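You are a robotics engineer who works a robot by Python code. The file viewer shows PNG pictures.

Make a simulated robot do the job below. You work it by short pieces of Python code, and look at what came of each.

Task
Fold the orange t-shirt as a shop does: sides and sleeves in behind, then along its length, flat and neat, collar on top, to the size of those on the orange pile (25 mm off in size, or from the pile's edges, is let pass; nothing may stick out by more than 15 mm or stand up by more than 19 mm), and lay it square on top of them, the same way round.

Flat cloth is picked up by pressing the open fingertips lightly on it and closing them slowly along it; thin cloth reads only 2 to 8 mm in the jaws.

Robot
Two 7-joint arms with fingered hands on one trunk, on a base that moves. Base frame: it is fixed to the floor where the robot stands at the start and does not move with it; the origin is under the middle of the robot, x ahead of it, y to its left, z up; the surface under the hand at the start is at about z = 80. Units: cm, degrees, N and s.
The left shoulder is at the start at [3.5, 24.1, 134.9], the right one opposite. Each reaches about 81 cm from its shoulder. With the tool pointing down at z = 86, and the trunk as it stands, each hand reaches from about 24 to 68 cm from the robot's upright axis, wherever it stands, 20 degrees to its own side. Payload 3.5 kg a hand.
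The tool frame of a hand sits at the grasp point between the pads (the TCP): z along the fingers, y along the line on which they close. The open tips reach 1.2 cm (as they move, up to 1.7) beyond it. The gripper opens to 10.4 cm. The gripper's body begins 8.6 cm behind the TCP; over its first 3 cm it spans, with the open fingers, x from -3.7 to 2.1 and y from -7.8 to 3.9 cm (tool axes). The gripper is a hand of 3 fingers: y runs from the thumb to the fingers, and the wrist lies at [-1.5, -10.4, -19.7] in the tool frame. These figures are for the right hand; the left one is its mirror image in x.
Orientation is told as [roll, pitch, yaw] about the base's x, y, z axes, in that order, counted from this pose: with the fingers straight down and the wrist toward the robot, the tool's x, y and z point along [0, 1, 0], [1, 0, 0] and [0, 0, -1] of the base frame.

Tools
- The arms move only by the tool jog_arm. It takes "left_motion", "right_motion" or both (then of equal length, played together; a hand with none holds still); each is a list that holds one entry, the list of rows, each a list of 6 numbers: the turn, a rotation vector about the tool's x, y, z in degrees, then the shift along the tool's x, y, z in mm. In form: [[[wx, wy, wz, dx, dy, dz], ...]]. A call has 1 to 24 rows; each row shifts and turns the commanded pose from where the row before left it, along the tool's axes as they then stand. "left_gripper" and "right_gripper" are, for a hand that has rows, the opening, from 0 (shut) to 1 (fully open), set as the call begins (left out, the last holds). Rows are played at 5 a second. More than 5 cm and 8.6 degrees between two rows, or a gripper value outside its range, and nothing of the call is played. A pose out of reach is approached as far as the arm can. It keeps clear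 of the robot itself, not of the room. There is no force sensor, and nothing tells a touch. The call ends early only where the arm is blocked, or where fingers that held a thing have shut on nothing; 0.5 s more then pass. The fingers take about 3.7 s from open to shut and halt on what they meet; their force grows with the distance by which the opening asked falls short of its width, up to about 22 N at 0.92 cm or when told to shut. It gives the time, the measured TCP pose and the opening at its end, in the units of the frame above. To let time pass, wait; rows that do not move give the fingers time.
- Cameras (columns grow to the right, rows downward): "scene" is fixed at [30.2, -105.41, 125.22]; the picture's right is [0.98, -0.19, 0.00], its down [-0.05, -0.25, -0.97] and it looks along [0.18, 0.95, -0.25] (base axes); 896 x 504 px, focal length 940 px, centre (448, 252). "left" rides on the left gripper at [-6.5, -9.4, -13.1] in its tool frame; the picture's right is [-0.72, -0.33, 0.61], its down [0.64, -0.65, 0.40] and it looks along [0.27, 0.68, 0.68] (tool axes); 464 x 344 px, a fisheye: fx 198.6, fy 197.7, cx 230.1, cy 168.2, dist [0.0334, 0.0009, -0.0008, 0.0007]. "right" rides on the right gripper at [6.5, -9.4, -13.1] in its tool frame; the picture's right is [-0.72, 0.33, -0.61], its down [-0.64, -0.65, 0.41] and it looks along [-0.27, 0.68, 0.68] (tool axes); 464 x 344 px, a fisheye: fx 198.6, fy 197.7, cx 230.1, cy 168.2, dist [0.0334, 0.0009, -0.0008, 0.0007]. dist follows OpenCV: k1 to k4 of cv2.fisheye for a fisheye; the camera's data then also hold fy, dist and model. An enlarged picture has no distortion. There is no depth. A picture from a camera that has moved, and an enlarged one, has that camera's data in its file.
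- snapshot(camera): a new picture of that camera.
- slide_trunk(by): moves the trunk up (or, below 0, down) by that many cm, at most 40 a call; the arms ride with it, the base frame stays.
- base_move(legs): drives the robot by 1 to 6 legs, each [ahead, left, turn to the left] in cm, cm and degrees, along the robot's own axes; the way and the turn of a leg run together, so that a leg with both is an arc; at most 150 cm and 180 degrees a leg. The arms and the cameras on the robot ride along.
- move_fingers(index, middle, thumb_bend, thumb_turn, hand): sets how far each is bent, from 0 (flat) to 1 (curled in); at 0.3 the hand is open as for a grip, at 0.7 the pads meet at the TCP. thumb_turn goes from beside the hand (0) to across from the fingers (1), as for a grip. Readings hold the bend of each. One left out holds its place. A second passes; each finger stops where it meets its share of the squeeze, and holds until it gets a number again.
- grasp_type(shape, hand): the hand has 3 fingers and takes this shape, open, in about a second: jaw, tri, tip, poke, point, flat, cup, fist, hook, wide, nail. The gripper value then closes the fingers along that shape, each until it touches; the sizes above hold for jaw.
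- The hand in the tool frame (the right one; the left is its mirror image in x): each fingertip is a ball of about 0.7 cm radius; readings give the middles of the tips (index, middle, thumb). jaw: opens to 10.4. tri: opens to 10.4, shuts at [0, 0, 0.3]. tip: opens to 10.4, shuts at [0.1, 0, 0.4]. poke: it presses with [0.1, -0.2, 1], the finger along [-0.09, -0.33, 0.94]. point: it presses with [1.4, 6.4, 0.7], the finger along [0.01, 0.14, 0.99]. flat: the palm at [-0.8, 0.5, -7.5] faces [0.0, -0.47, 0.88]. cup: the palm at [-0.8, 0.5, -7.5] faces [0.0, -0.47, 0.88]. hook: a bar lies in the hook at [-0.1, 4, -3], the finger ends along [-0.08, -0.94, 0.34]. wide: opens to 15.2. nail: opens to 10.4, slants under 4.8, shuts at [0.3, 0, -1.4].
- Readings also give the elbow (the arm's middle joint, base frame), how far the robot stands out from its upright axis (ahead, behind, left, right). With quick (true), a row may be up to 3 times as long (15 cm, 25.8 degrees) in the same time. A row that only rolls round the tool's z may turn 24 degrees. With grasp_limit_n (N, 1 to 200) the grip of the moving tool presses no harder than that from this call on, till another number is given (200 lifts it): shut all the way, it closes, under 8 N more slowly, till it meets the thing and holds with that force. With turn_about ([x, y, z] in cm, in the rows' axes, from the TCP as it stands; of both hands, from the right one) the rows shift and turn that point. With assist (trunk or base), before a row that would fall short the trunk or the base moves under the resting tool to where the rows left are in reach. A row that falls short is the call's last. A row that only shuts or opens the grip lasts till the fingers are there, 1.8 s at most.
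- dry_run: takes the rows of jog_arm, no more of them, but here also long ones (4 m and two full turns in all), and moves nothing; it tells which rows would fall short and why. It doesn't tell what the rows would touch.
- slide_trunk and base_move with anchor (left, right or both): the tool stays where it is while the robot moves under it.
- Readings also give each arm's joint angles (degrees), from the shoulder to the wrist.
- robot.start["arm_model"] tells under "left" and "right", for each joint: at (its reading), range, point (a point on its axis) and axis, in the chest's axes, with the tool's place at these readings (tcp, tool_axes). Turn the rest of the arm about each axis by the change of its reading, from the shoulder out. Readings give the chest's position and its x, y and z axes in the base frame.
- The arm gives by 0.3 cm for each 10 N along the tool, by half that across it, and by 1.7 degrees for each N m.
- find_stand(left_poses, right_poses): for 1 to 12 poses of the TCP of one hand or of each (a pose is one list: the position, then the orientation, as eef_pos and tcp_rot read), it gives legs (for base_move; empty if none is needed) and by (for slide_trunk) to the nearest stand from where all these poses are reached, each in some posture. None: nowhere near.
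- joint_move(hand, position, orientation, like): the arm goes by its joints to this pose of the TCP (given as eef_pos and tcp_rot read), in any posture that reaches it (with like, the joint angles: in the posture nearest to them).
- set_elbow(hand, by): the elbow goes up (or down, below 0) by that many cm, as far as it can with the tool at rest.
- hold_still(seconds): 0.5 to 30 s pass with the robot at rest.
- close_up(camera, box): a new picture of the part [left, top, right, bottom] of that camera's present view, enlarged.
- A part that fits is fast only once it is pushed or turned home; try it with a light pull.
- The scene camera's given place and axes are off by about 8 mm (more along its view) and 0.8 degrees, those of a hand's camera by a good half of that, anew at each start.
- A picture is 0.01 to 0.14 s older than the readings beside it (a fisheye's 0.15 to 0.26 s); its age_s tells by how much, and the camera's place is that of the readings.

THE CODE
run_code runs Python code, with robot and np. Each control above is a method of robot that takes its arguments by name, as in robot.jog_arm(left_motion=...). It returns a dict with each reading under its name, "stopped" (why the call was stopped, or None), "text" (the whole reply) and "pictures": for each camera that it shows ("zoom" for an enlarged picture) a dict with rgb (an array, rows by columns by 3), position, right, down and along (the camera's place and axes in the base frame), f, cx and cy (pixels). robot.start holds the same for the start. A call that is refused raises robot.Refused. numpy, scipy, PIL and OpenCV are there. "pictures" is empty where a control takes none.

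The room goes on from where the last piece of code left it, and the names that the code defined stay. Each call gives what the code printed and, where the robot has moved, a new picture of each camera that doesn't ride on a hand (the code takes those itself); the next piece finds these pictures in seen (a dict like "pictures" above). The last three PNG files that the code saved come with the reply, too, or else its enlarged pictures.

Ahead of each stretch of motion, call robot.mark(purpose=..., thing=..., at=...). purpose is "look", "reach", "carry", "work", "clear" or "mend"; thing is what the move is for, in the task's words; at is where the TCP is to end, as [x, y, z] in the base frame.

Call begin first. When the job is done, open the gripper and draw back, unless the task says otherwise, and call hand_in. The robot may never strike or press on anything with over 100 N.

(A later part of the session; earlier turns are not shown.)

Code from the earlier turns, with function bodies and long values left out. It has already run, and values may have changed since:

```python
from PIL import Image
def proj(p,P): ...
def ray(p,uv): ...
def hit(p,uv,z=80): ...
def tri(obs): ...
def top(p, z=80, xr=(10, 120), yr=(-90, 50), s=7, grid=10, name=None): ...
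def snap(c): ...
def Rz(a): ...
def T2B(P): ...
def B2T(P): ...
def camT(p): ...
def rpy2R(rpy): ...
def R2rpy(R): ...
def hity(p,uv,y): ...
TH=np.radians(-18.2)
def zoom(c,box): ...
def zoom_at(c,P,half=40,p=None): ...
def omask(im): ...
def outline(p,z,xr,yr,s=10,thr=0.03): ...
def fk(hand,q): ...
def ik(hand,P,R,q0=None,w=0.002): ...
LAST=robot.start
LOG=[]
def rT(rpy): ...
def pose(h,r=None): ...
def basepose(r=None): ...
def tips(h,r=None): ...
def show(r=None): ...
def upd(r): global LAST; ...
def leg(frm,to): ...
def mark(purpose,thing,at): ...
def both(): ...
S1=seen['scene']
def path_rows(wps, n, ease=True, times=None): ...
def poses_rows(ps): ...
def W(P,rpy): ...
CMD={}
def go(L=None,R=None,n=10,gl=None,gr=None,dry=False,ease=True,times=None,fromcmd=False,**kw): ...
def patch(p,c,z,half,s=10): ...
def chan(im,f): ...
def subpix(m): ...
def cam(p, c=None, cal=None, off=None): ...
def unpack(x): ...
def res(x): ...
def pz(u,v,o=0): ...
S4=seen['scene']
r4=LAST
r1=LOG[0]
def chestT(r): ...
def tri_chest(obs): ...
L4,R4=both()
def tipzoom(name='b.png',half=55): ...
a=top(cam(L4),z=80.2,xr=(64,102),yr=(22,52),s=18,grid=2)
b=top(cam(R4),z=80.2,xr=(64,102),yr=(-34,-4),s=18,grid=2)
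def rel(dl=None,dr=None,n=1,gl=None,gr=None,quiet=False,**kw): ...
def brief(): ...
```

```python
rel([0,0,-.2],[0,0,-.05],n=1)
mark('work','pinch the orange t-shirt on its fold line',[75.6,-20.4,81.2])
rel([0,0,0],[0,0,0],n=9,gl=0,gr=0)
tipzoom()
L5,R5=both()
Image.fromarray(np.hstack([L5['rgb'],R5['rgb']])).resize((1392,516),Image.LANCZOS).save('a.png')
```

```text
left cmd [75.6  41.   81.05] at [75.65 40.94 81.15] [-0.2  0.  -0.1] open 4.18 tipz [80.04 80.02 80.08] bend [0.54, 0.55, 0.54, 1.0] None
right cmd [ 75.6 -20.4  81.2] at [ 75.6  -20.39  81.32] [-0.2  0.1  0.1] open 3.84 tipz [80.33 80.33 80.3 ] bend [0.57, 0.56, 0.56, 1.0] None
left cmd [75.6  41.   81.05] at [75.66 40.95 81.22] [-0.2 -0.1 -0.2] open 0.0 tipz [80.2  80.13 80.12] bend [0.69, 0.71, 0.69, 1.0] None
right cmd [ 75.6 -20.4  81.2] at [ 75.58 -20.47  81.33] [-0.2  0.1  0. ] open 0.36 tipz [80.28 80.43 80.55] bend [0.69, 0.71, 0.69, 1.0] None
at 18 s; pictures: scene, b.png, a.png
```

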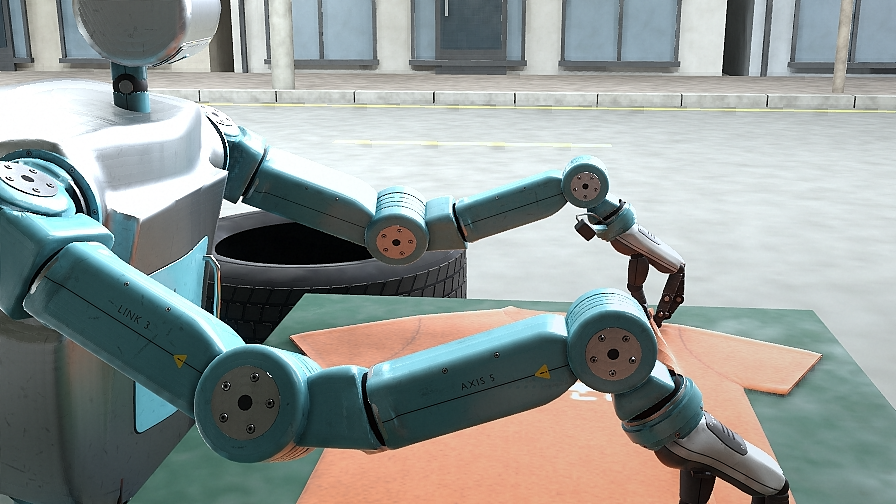

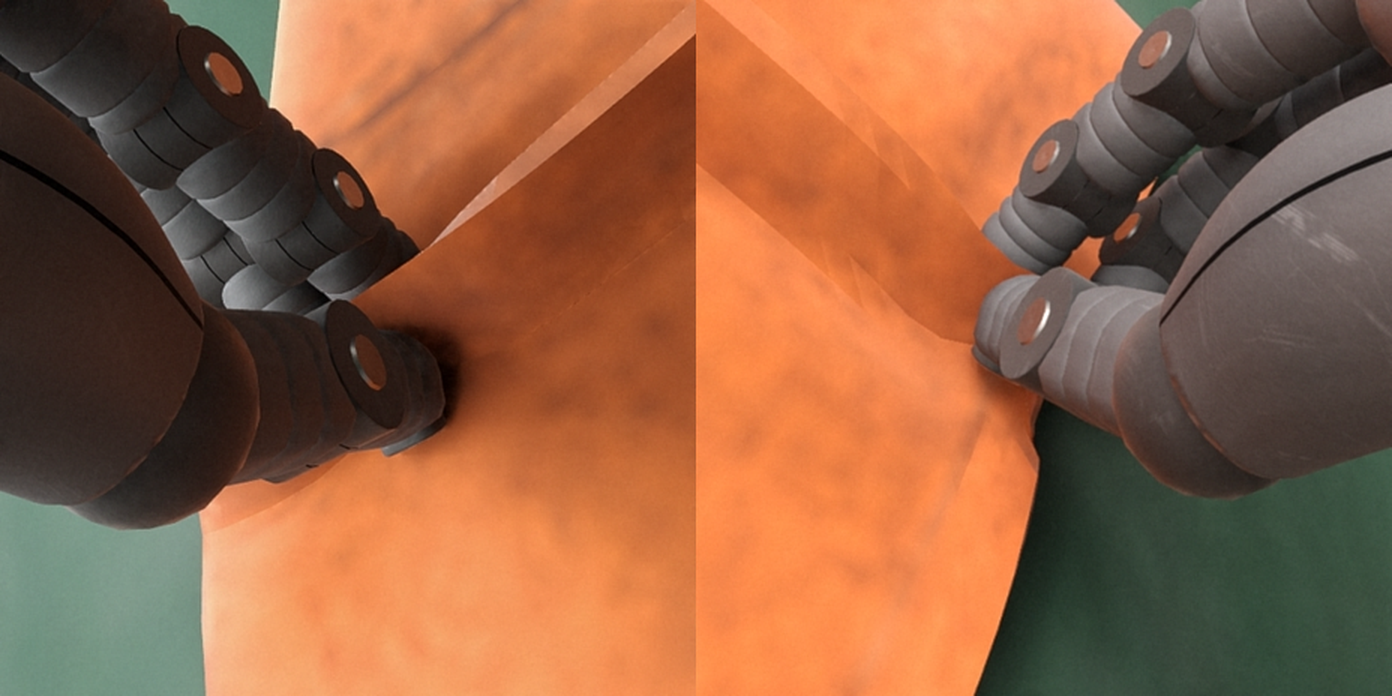

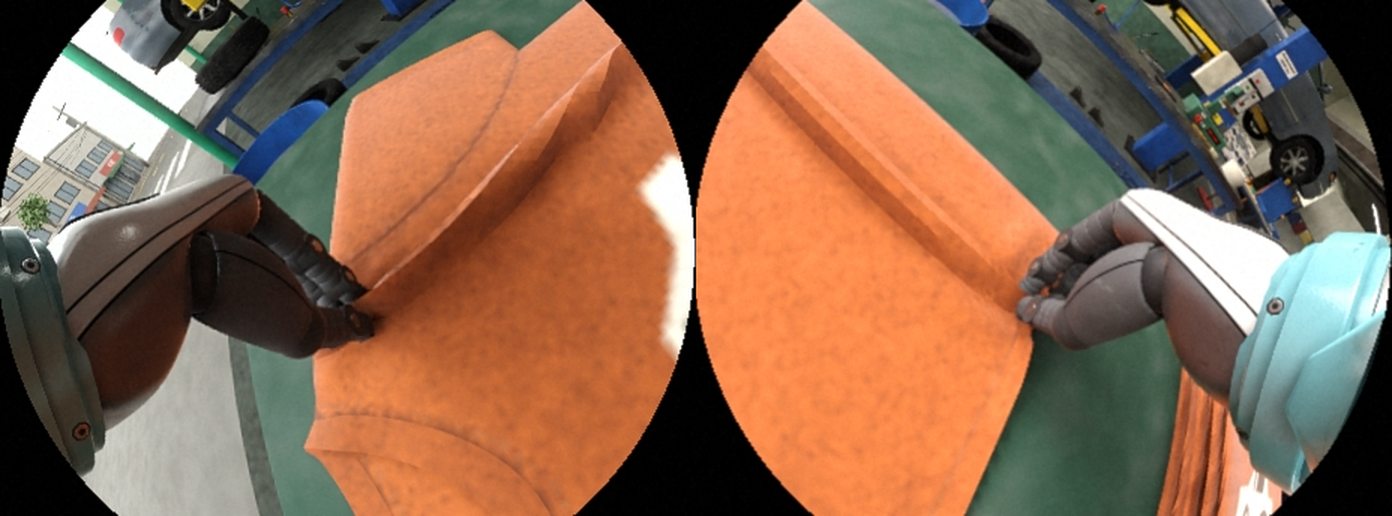

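```python
mark('work','lift the orange t-shirt by its fold line to turn it face down',[77,-20.4,136])
go(L=[W([75.6,41.0,85],[0,-3,0]),W([75.6,41.1,97],[0,-22,0])],R=[W([75.6,-20.4,85],[0,-3,0]),W([75.6,-20.5,97],[0,-22,0])],n=10,fromcmd=True)
def hands(name='a.png'):
    l,r=both(); Image.fromarray(np.hstack([l['rgb'],r['rgb']])).resize((1392,516),Image.LANCZOS).save(name); return l,r
hands(); tipzoom()
```

```text
t 20.6 stopped None base [ 0.4 11.3  0.2] chest [  9.8  11.  107. ] bow 15.2 trunk [-16.4, 59.0]
  left [75.72 41.05 96.76] [ -0.1 -21.8  -0.1] open 0.0 elbow [37. 45. 93.] q [72, 19, -10, 81, 20, -76, 6]
  right [ 75.73 -20.44  96.7 ] [ -0.2 -21.6   0.1] open 0.28 elbow [ 37. -25.  94.] q [73, 24, -14, 81, 24, -75, 9]
at 21 s; pictures: scene, a.png, b.png
```

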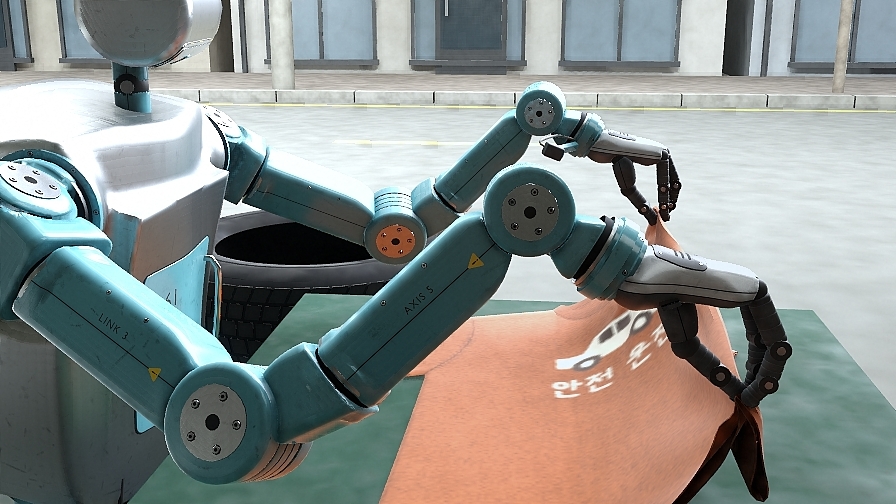

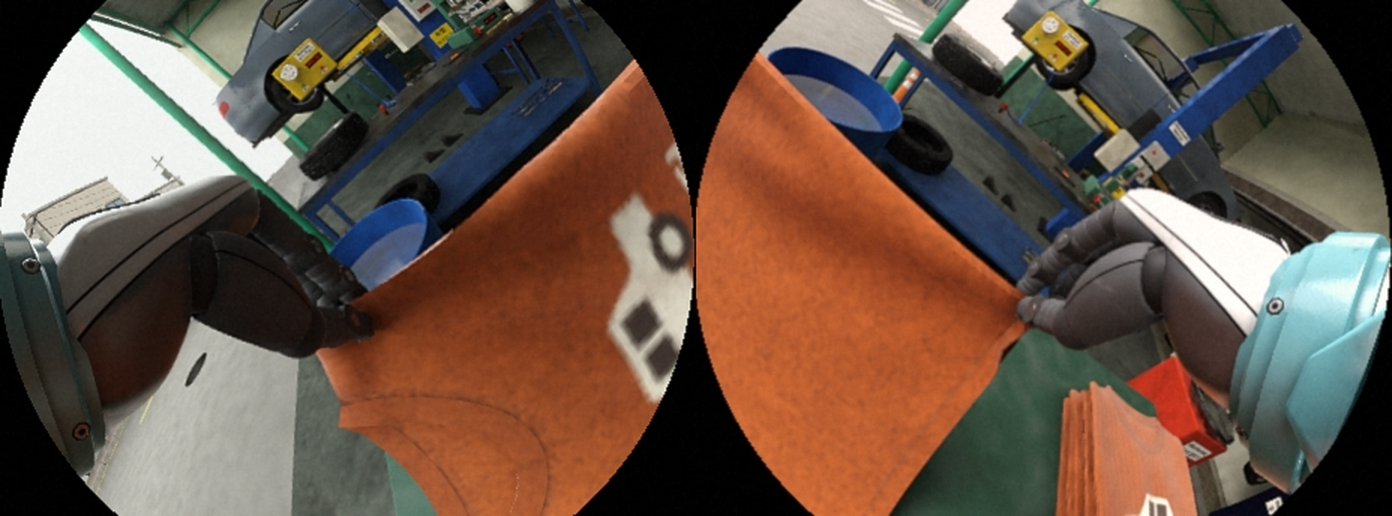

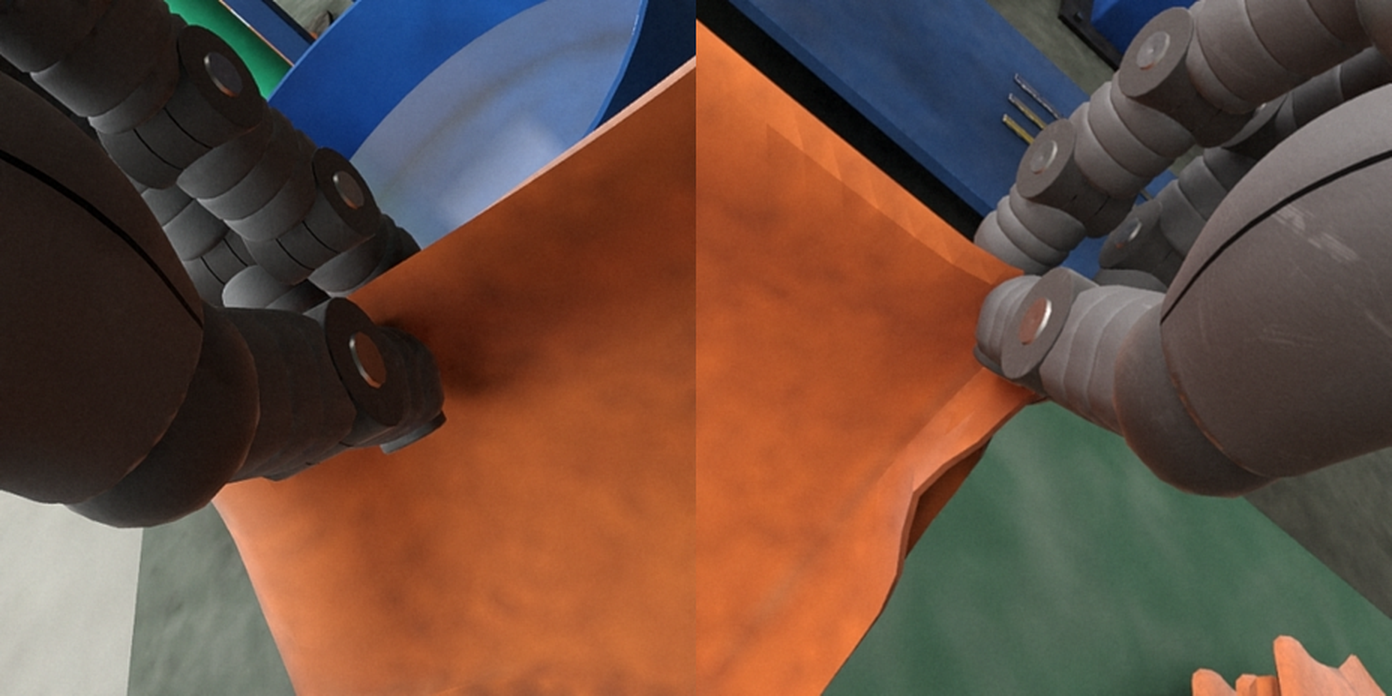

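```python
Image.fromarray(zoom('scene',[660,370,820,504])['rgb']).save('a.png')
Image.fromarray(zoom('scene',[600,180,760,330])['rgb']).save('b.png')
z=zoom('right',[170,190,250,270]); Image.fromarray(z['rgb']).resize((800,800),Image.LANCZOS).save('c.png')
```

```text
at 21 s; pictures: a.png, b.png, c.png
```

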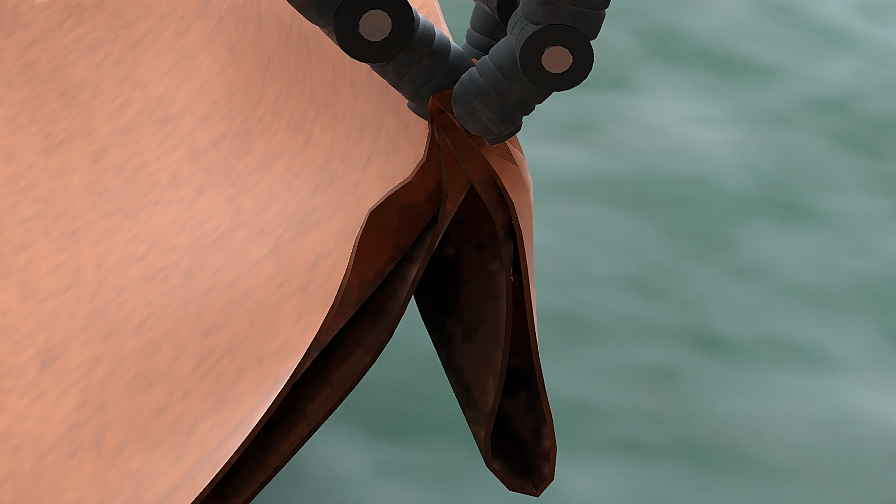

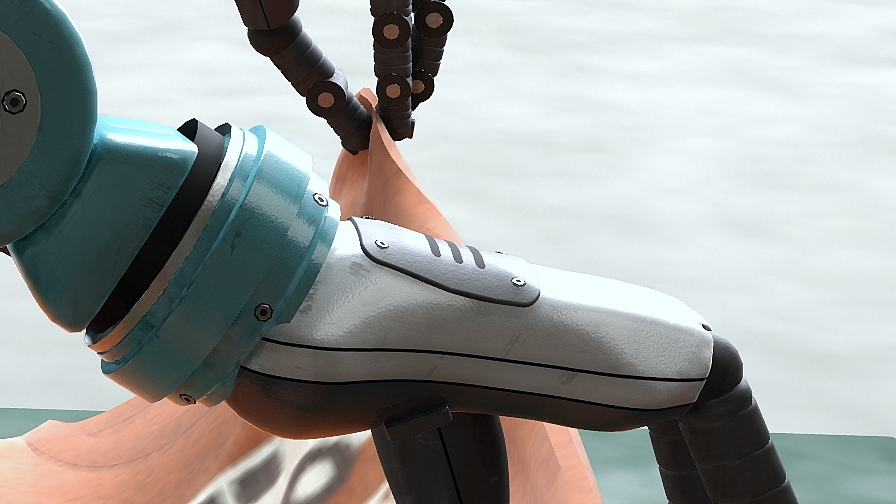

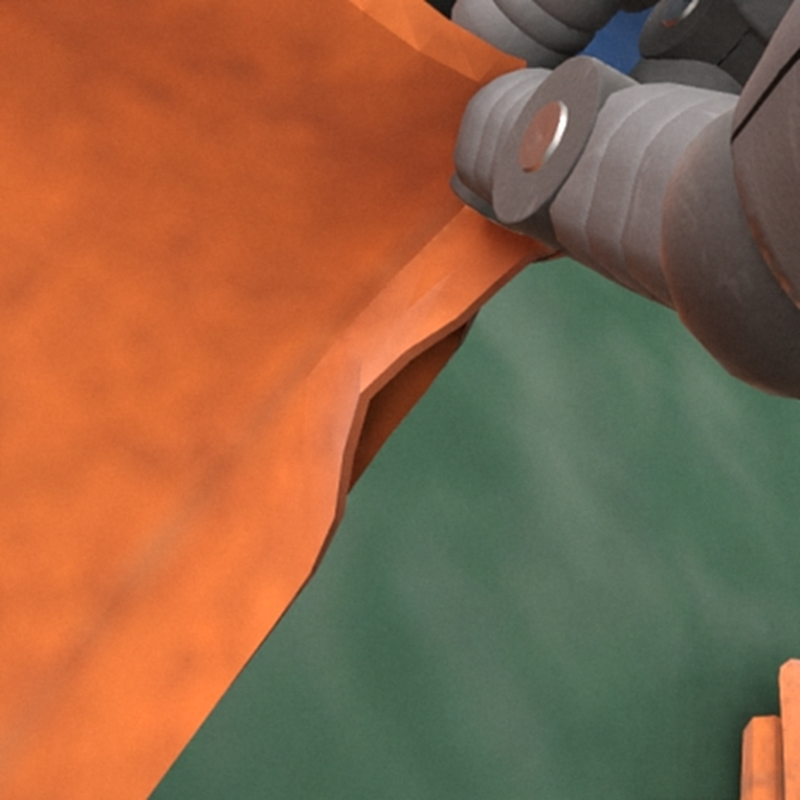

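```python
upd(robot.slide_trunk(by=24)); show()
l=[W([81,41.1,134.5],[0,-46,0])]; r=[W([81,-20.5,134.5],[0,-46,0])]
d=go(L=l,R=r,n=10,dry=True)
if 'every row is in reach' in d['text'] and LAST['stopped'] is None:
    go(L=l,R=r,n=10)
hands();
```

```text
t 24.5 stopped None base [ 0.4 11.3  0.2] chest [  2.6  11.  131. ] bow 3.4 trunk [-40.4, 35.0]
  left [ 75.73  41.02 120.59] [ -0.2 -21.5  -0.1] open 0.0 elbow [ 33.  41. 124.] q [74, 13, -11, 50, 18, -61, -1]
  right [ 75.79 -20.44 120.61] [ -0.1 -21.9   0.1] open 0.28 elbow [ 33. -21. 124.] q [74, 16, -14, 50, 21, -60, 0]
every row is in reach
left fingertips at the last pose, as now bent (base frame): [[90.1, 12.9, 134.6], [90.5, 14.5, 134.6], [89.2, 13.9, 133.6]]
right fingertips at the last pose, as now bent (base frame): [[71.7, -44.2, 134.9], [70.6, -46.0, 134.7], [70.5, -44.5, 134.3]]
t 27.0 stopped None base [ 0.4 11.3  0.2] chest [  2.6  11.  131. ] bow 3.4 trunk [-40.4, 35.0]
  left [ 80.92  41.13 134.64] [  0.2 -46.2  -0.2] open 0.0 elbow [ 34.  41. 129.] q [84, 11, -9, 40, 18, -38, -5]
  right [ 81.03 -20.48 134.59] [ -0.  -45.8  -0.1] open 0.28 elbow [ 34. -20. 129.] q [85, 14, -12, 39, 22, -37, -5]
at 27 s; pictures: scene, a.png
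```

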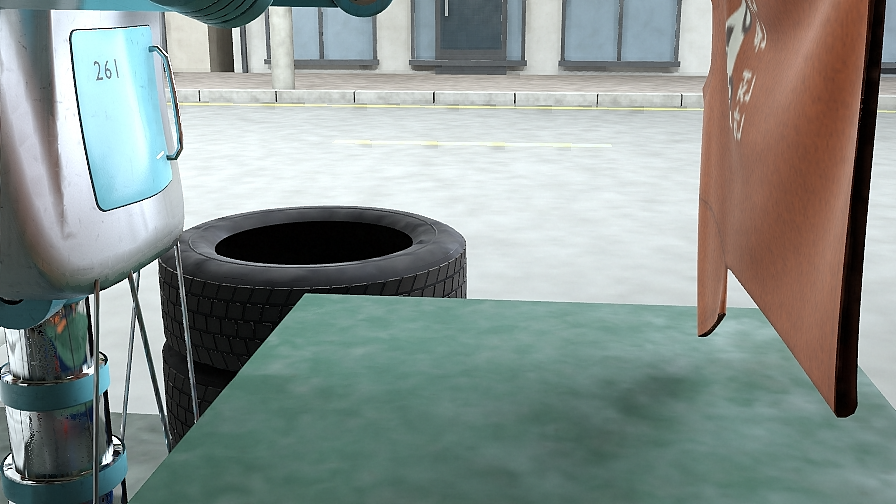

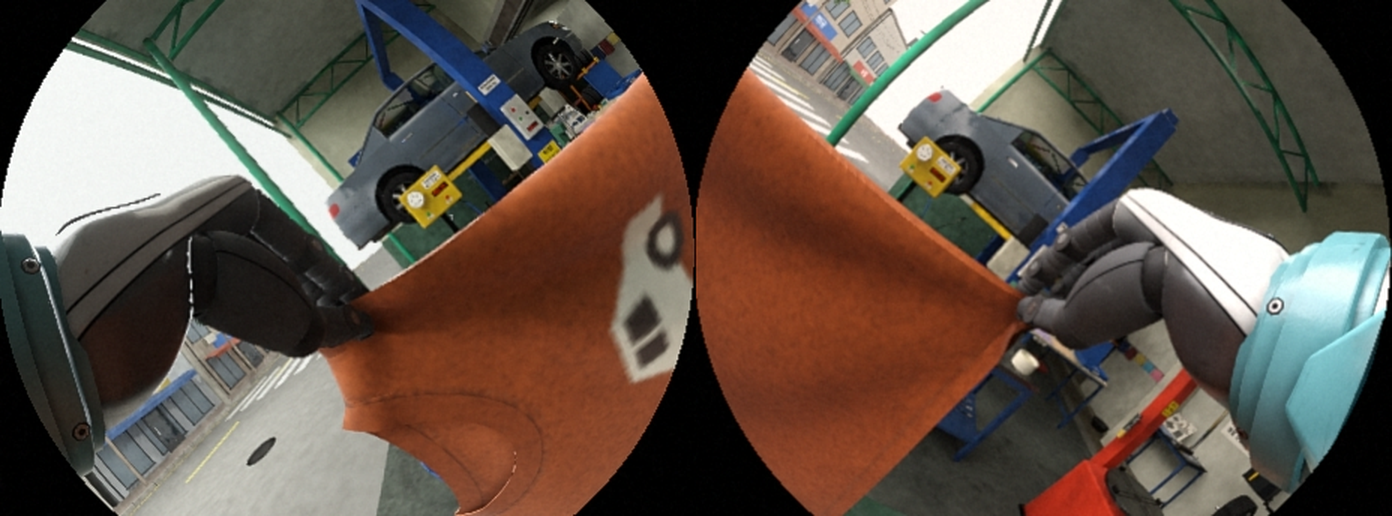

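```python
S=cam(seen['scene']); print(hity(S,(703,336),30.5).round(1),hity(S,(845,416),-22.6).round(1))
mark('work','lay the orange t-shirt face down with the first side folded in',[26,-20.5,82])
def pair(x,z,pitch): return [W([x,41.1,z],[0,pitch,0])],[W([x,-20.5,z],[0,pitch,0])]
wp=[(78,131.5,-46),(67,122.5,-45),(53,108.5,-42)]
l=sum([pair(*w)[0] for w in wp],[]); r=sum([pair(*w)[1] for w in wp],[])
wp2=wp+[(38,93.5,-36),(26,82.3,-30)]
d=go(L=sum([pair(*w)[0] for w in wp2],[]),R=sum([pair(*w)[1] for w in wp2],[]),n=24,dry=True)
go(L=l,R=r,n=20,fromcmd=True)
hands();
```

```text
[81.2 30.5 82.5] [ 83.4 -22.6  95.3]
every row is in reach
left fingertips at the last pose, as now bent (base frame): [[37.8, 29.8, 82.1], [38.2, 31.4, 82.1], [36.7, 30.8, 81.4]]
right fingertips at the last pose, as now bent (base frame): [[19.3, -27.2, 82.4], [18.2, -28.9, 82.3], [18.1, -27.4, 82.1]]
t 31.6 stopped None base [ 0.4 11.3  0.2] chest [  2.5  11.  131. ] bow 3.4 trunk [-40.4, 35.0]
  left [ 53.01  41.12 108.55] [  0.1 -42.2   0. ] open 0.0 elbow [  8.  45. 102.] q [4, 19, 5, 124, 12, -46, 9]
  right [ 52.91 -20.54 108.68] [ -0.1 -41.9   0. ] open 0.28 elbow [  8. -25. 103.] q [3, 23, 6, 124, 13, -46, 12]
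at 32 s; pictures: scene, a.png
```

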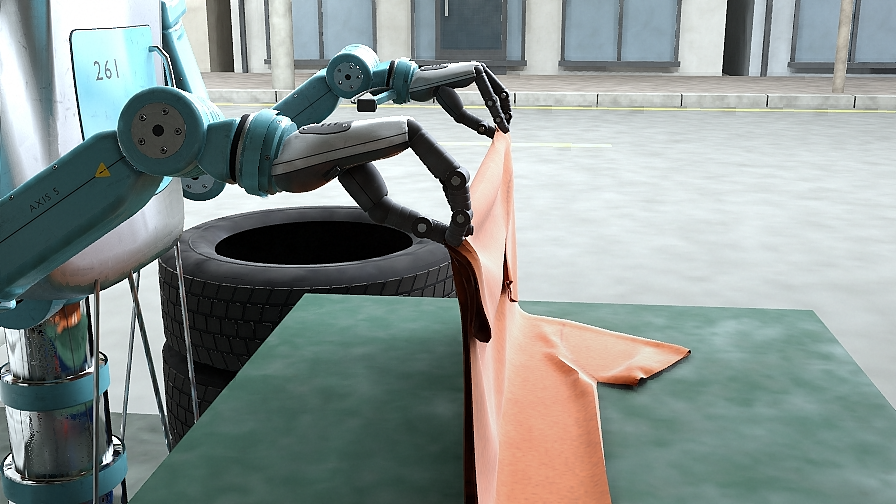

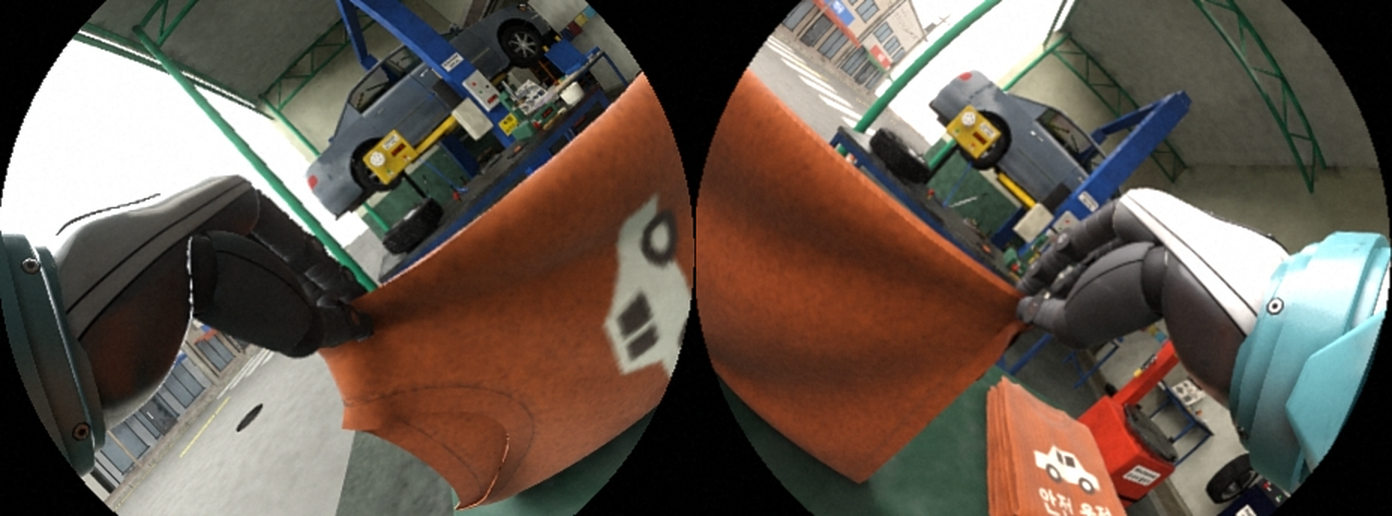

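```python
S=cam(seen['scene']); print(hit(S,(690,350),80.5).round(1),hit(S,(597,382),80.5).round(1),hit(S,(610,500),80.5).round(1))
wp=[(47.5,104.7,-41),(36,94,-36),(27.5,85.3,-31)]
l=sum([pair(*w)[0] for w in wp],[]); r=sum([pair(*w)[1] for w in wp],[])
go(L=l,R=r,n=19,fromcmd=True)
hands();
top(cam(seen['scene']),z=80.5,xr=(15,100),yr=(-25,55),s=10,grid=5,name='b.png');
```

```text
[79.6 30.4 80.5] [66.9 17.9 80.5] [ 67.1 -10.6  80.5]
t 36.7 stopped None base [ 0.4 11.3  0.2] chest [  2.5  11.  131. ] bow 3.4 trunk [-40.4, 35.0]
  left [27.66 41.04 85.26] [ -0.2 -31.4  -0. ] open 0.0 elbow [-16.  42. 110.] q [-47, 13, 6, 117, 9, 1, 5]
  right [ 27.36 -20.54  85.61] [ -0.2 -30.9   0.2] open 0.28 elbow [-16. -21. 110.] q [-48, 15, 8, 118, 10, 1, 7]
at 37 s; pictures: scene, a.png, b.png
```

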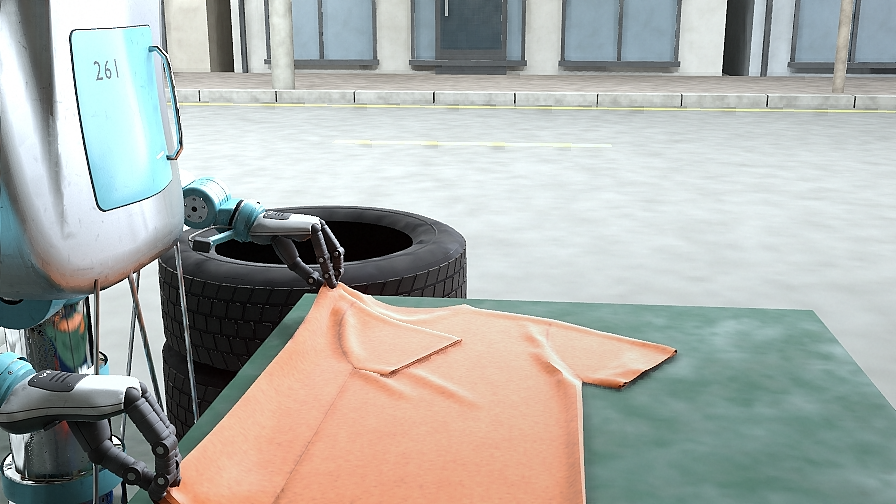

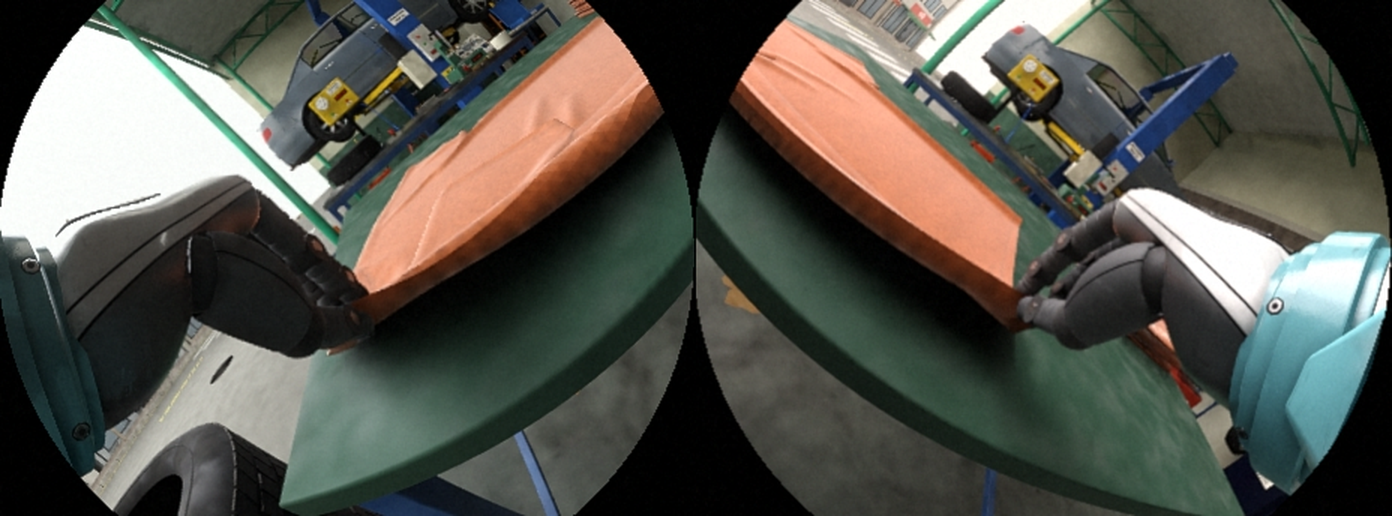

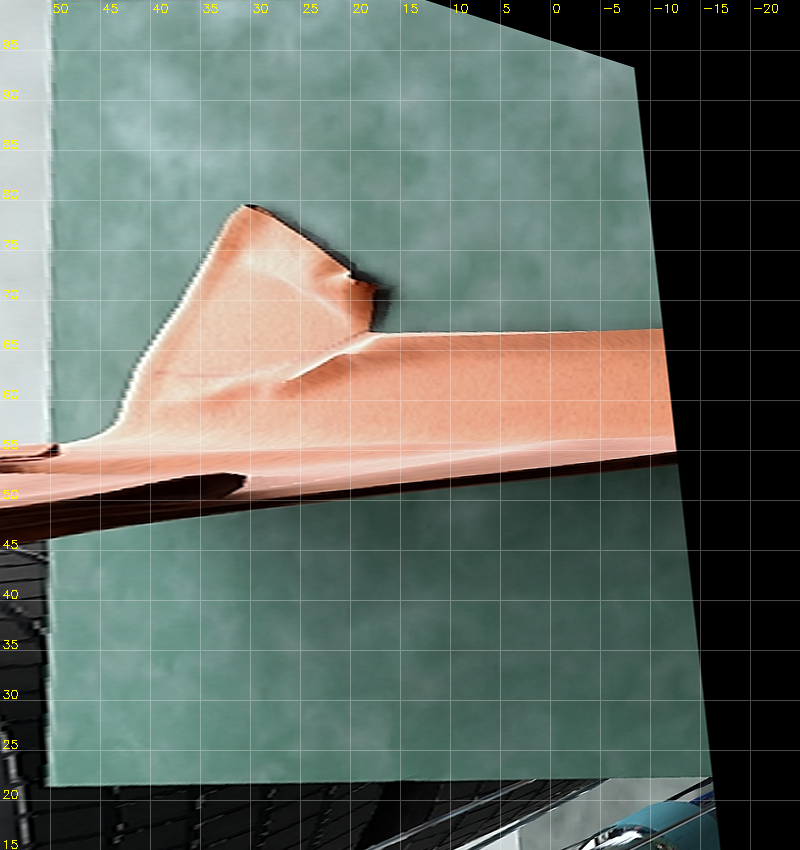

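```python
l,r=pair(25.3,82.1,-30)
go(L=l,R=r,n=4,fromcmd=True)
mark('clear','first side fold of the orange t-shirt',[24,-20.5,90])
rel([-.3,0,.25],[-.3,0,.25],n=4,gl=.25,gr=.25)
hands('a.png')
l=[W([23.6,41.3,84.5],[0,-28,0]),W([25,40.5,92],[0,-20,0])]; r=[W([23.6,-20.7,84.5],[0,-28,0]),W([25,-20.5,92],[0,-20,0])]
go(L=l,R=r,n=6,fromcmd=True,gl=.36,gr=.36)
hands('b.png')
S5=snap('scene'); top(cam(S5),z=80.6,xr=(15,90),yr=(-25,55),s=11,grid=5,name='c.png');
```

```text
t 38.7 stopped None base [ 0.4 11.3  0.2] chest [  2.5  11.  131. ] bow 3.4 trunk [-40.4, 35.0]
  left [25.46 41.09 82.01] [  0.1 -30.3  -0.1] open 0.0 elbow [-16.  42. 110.] q [-47, 12, 5, 110, 9, 7, 4]
  right [ 25.14 -20.55  82.45] [ -0.3 -29.9   0.3] open 0.28 elbow [-16. -21. 111.] q [-48, 14, 7, 111, 9, 7, 6]
left cmd [25.   41.1  82.35] at [25.17 41.05 82.3 ] [  0.1 -30.2  -0.1] open 2.48 tipz [82.29 82.2  80.38] bend [0.6, 0.6, 0.61, 1.0] None
right cmd [ 25.   -20.5   82.35] at [ 24.84 -20.61  82.65] [ -0.3 -29.9   0.2] open 2.68 tipz [82.59 82.6  80.6 ] bend [0.6, 0.6, 0.59, 1.0] None
t 42.1 stopped None base [ 0.4 11.3  0.2] chest [  2.5  11.  131. ] bow 3.4 trunk [-40.4, 35.0]
  left [25.06 40.43 91.99] [  0.  -20.3   0. ] open 3.58 elbow [-19.  43. 113.] q [-55, 14, 11, 140, 11, -26, 7]
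  right [ 24.89 -20.52  92.32] [ -0.2 -19.9   0.2] open 3.7 elbow [-19. -23. 114.] q [-57, 18, 15, 140, 13, -24, 11]
at 42 s; pictures: scene, a.png, b.png, c.png
```

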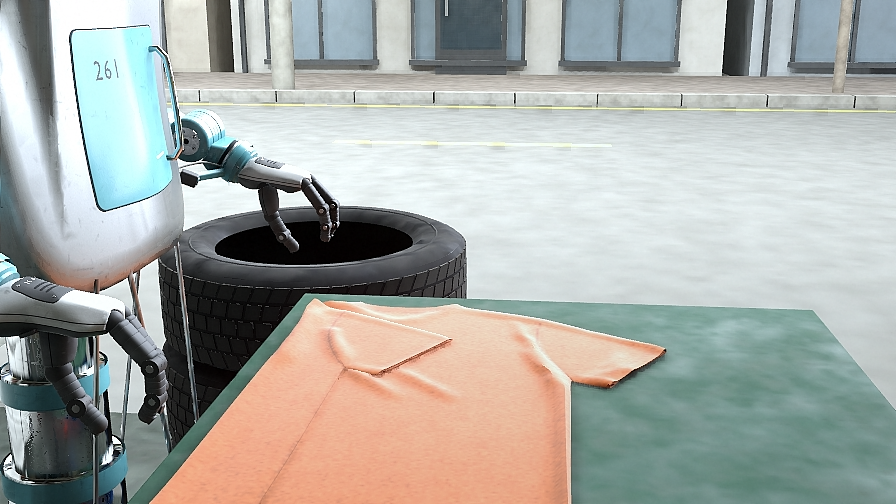

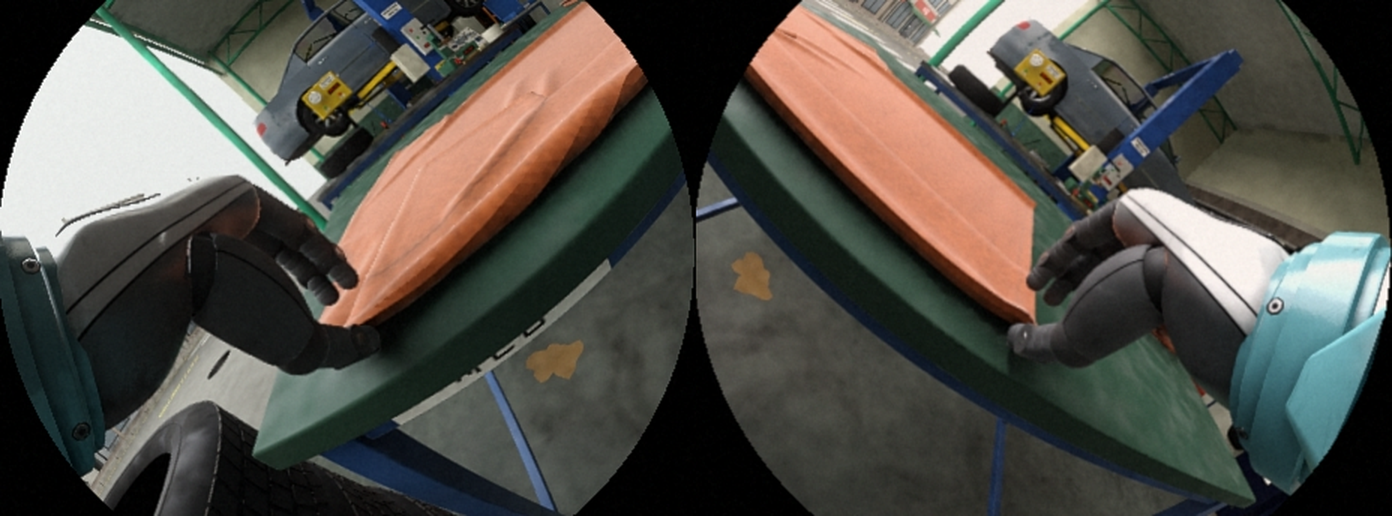

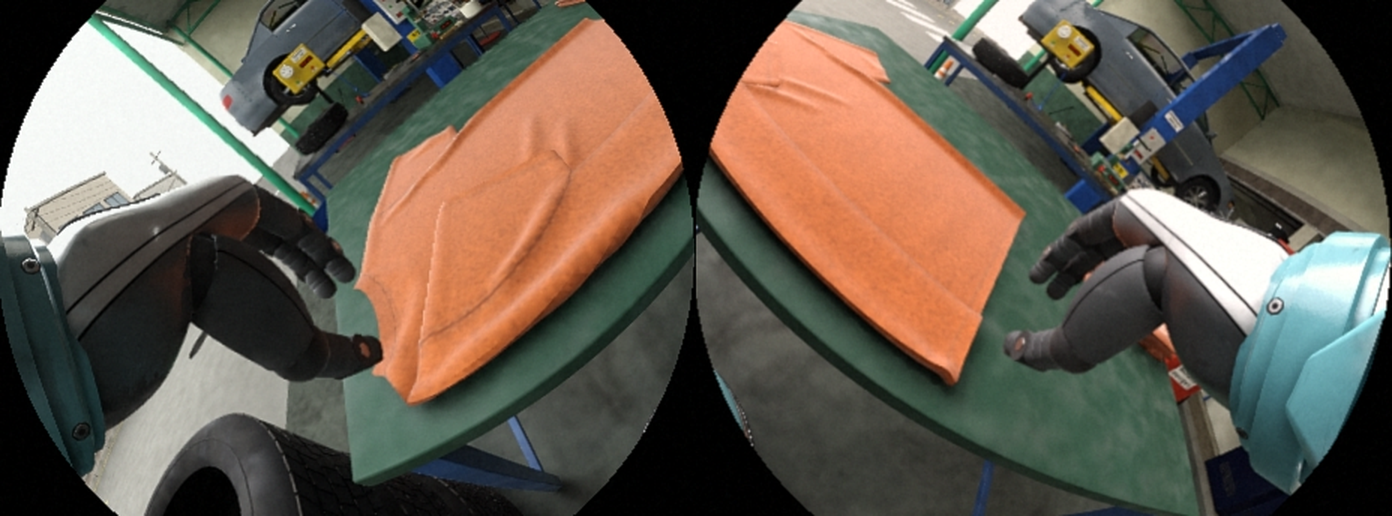

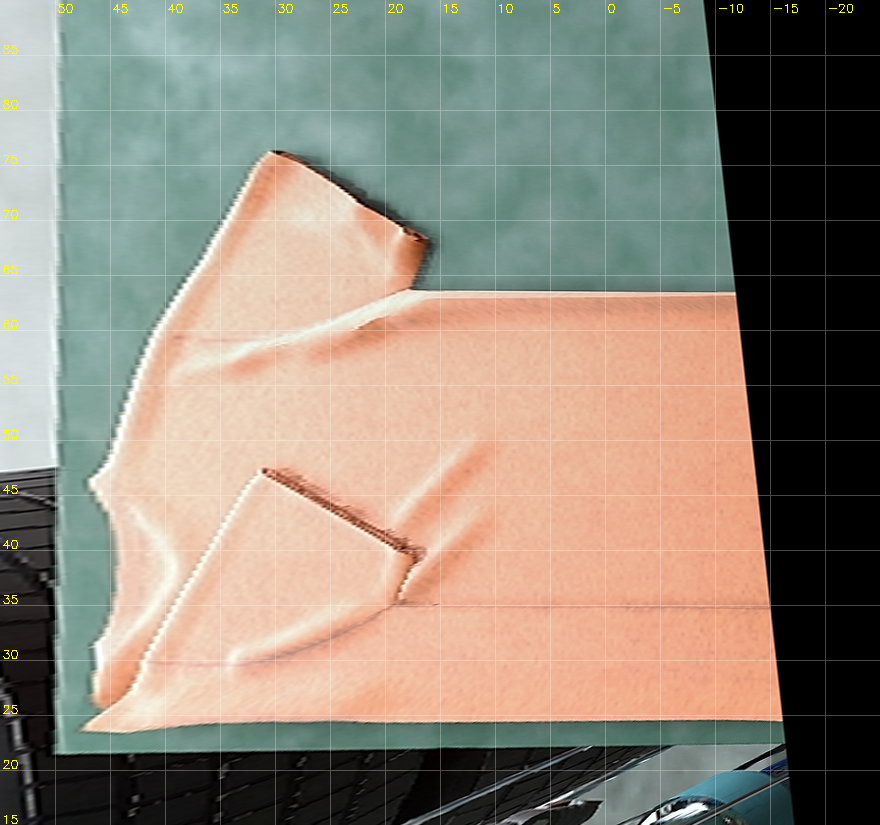

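```python
mark('reach','far sleeve tip and far hem corner of the orange t-shirt',[61.3,-20.6,81.3])
go(L=[W([40,37,103],[0,-12,0]),W([50,34,106],[0,-6,0])],R=[W([37,-20.5,102],[0,-12,0]),W([45,-20.5,105],[0,-6,0])],n=10,gl=.3,gr=.3)
L6,R6=both()
a=top(cam(L6),z=80.6,xr=(18,82),yr=(-28,52),s=9,grid=5); b=top(cam(R6),z=80.6,xr=(18,82),yr=(-28,52),s=9,grid=5)
Image.fromarray(np.hstack([a,b])).save('a.png')
go(L=[W([70,30,104],[0,0,0])],R=[W([60,-20.6,104],[0,0,0])],n=8)
upd(robot.slide_trunk(by=-17)); show()
L7,R7=both()
a=top(cam(L7),z=80.6,xr=(50,82),yr=(12,48),s=18,grid=2); b=top(cam(R7),z=80.5,xr=(42,74),yr=(-32,4),s=18,grid=2)
Image.fromarray(np.hstack([a,b])).save('b.png')
```

```text
t 42.9 stopped None base [ 0.4 11.3  0.2] chest [  2.5  11.  131. ] bow 3.4 trunk [-40.4, 35.0]
  left [27.2  40.1  93.93] [ -0.1 -19.    0.1] open 2.88 elbow [-17.  43. 111.] q [-49, 15, 12, 144, 11, -36, 9]
  right [ 26.68 -20.53  94.34] [  0.1 -18.5   0. ] open 3.0 elbow [-17. -24. 113.] q [-53, 20, 16, 144, 14, -34, 13]
Traceback (most recent call last):
  File "code25", line 7, in <module>
    go(L=[W([70,30,104],[0,0,0])],R=[W([60,-20.6,104],[0,0,0])],n=8)
    ~~^^^^^^^^^^^^^^^^^^^^^^^^^^^^^^^^^^^^^^^^^^^^^^^^^^^^^^^^^^^^^^
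  File "code9", line 35, in go
    assert dry or (np.linalg.norm(m[:,:3],axis=1).max()<8.6 and np.linalg.norm(m[:,3:],axis=1).max()<50),('step',np.linalg.norm(m[:,:3],axis=1).max(),np.linalg.norm(m[:,3:],axis=1).max())
           ^^^^^^^^^^^^^^^^^^^^^^^^^^^^^^^^^^^^^^^^^^^^^^^^^^^^^^^^^^^^^^^^^^^^^^^^^^^^^^^^^^^^^^^^^^^^^
AssertionError: ('step', np.float64(3.518598928208993), np.float64(83.55156783996128))
at 43 s; pictures: scene, a.png
```

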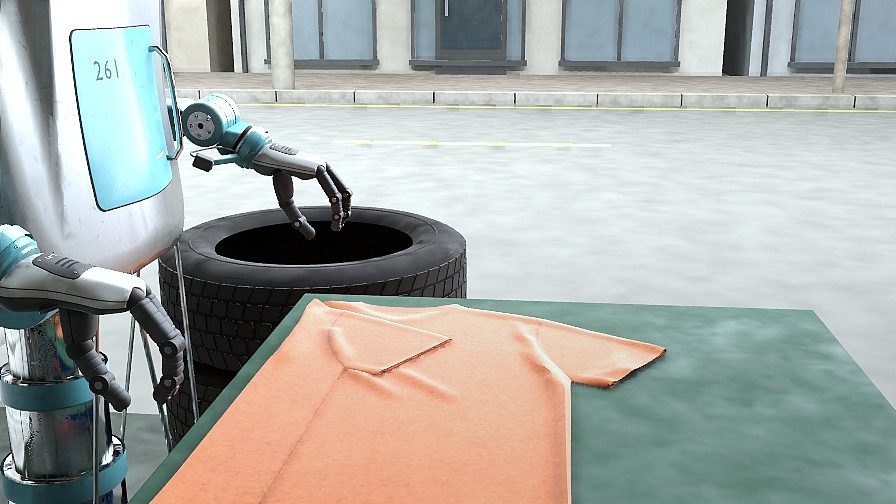

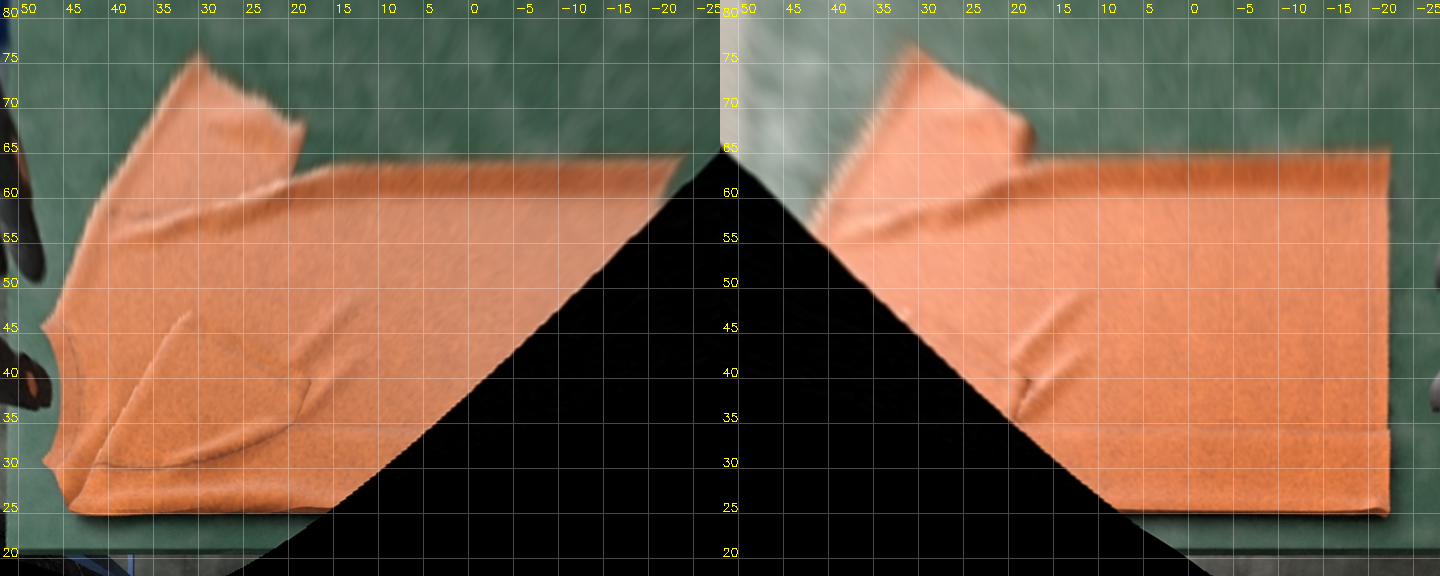

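```python
print(LAST['text'][-400:])
_go=go
def go(L=None,R=None,n=10,dry=False,tol=1.2,**kw):
    if dry: return _go(L=L,R=R,n=n,dry=True,**kw)
    a={}
    for h,w in [('left',L),('right',R)]:
        if w is not None: a[h+'_motion']=[path_rows([CMD[h] if kw.get('fromcmd') else pose(h)]+list(w),n,kw.get('ease',True),kw.get('times'))]
    if 'assist' not in kw:
        d=robot.dry_run(**a)
        if 'every row is in reach' not in d['text']: raise RuntimeError(d['text'])
    r=_go(L=L,R=R,n=n,**kw)
    for h,w in [('left',L),('right',R)]:
        if w is not None and np.linalg.norm(pose(h)[0]-w[-1][0])>tol: raise RuntimeError('fell short '+r['text'][:600])
    return r
go(L=[W([38,38,95],[0,-14,0]),W([55,33,101],[0,-6,0]),W([68,30,104],[0,0,0])],R=[W([36,-20.5,95],[0,-14,0]),W([49,-20.6,101],[0,-6,0]),W([59,-20.6,104],[0,0,0])],n=13)
L6,R6=both()
upd(robot.slide_trunk(by=-16)); show()
L7,R7=both()
a=top(cam(L7),z=80.6,xr=(50,82),yr=(12,48),s=18,grid=2); b=top(cam(R7),z=80.5,xr=(42,74),yr=(-32,4),s=18,grid=2)
Image.fromarray(np.hstack([a,b])).save('b.png')
Image.fromarray(np.hstack([L7['rgb'],R7['rgb']])).resize((1392,516),Image.LANCZOS).save('a.png')
```

```text
ow: [-23.9, -17.7, 113.1]
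left joints allow a turn about the tool's z of: [50.0, 0.0]
right joints allow a turn about the tool's z of: [0.0, -40.0]
trunk travel left (down, up): [-40.4, 35.0]
robot x, y, heading: [3.87, 10.6, -18.0]
stands out: [32.0, 24.0, 38.0, 42.0]
chest position: [5.83, 9.62, 130.96]
chest axes: [[0.9497, -0.3074, -0.0595], [0.308, 0.9514, -0.0001], [0.0567, -0.0183, 0.9982]]
t 46.0 stopped None base [ 0.4 11.3  0.2] chest [  2.5  11.  131.1] bow 3.4 trunk [-40.4, 35.0]
  left [ 67.95  30.07 104.12] [ 0.3 -0.   0.2] open 3.02 elbow [ 31.  38. 117.] q [61, 8, -24, 57, 15, -74, 16]
  right [ 58.98 -20.6  104.02] [-0.1  0.  -0.1] open 2.82 elbow [ 24. -26. 111.] q [42, 26, -12, 89, 26, -85, 11]
t 48.5 stopped None base [ 0.4 11.3  0.2] chest [  6.7  11.  115. ] bow 10.1 trunk [-24.4, 51.0]
  left [67.94 30.01 88.19] [ 0.2 -0.2  0.2] open 3.02 elbow [33. 38. 96.] q [58, 6, -17, 75, 9, -84, 14]
  right [ 58.95 -20.64  88.16] [-0.1 -0.3 -0.2] open 2.82 elbow [ 25. -27.  94.] q [41, 29, -9, 101, 27, -90, 14]
at 48 s; pictures: scene, b.png, a.png
```

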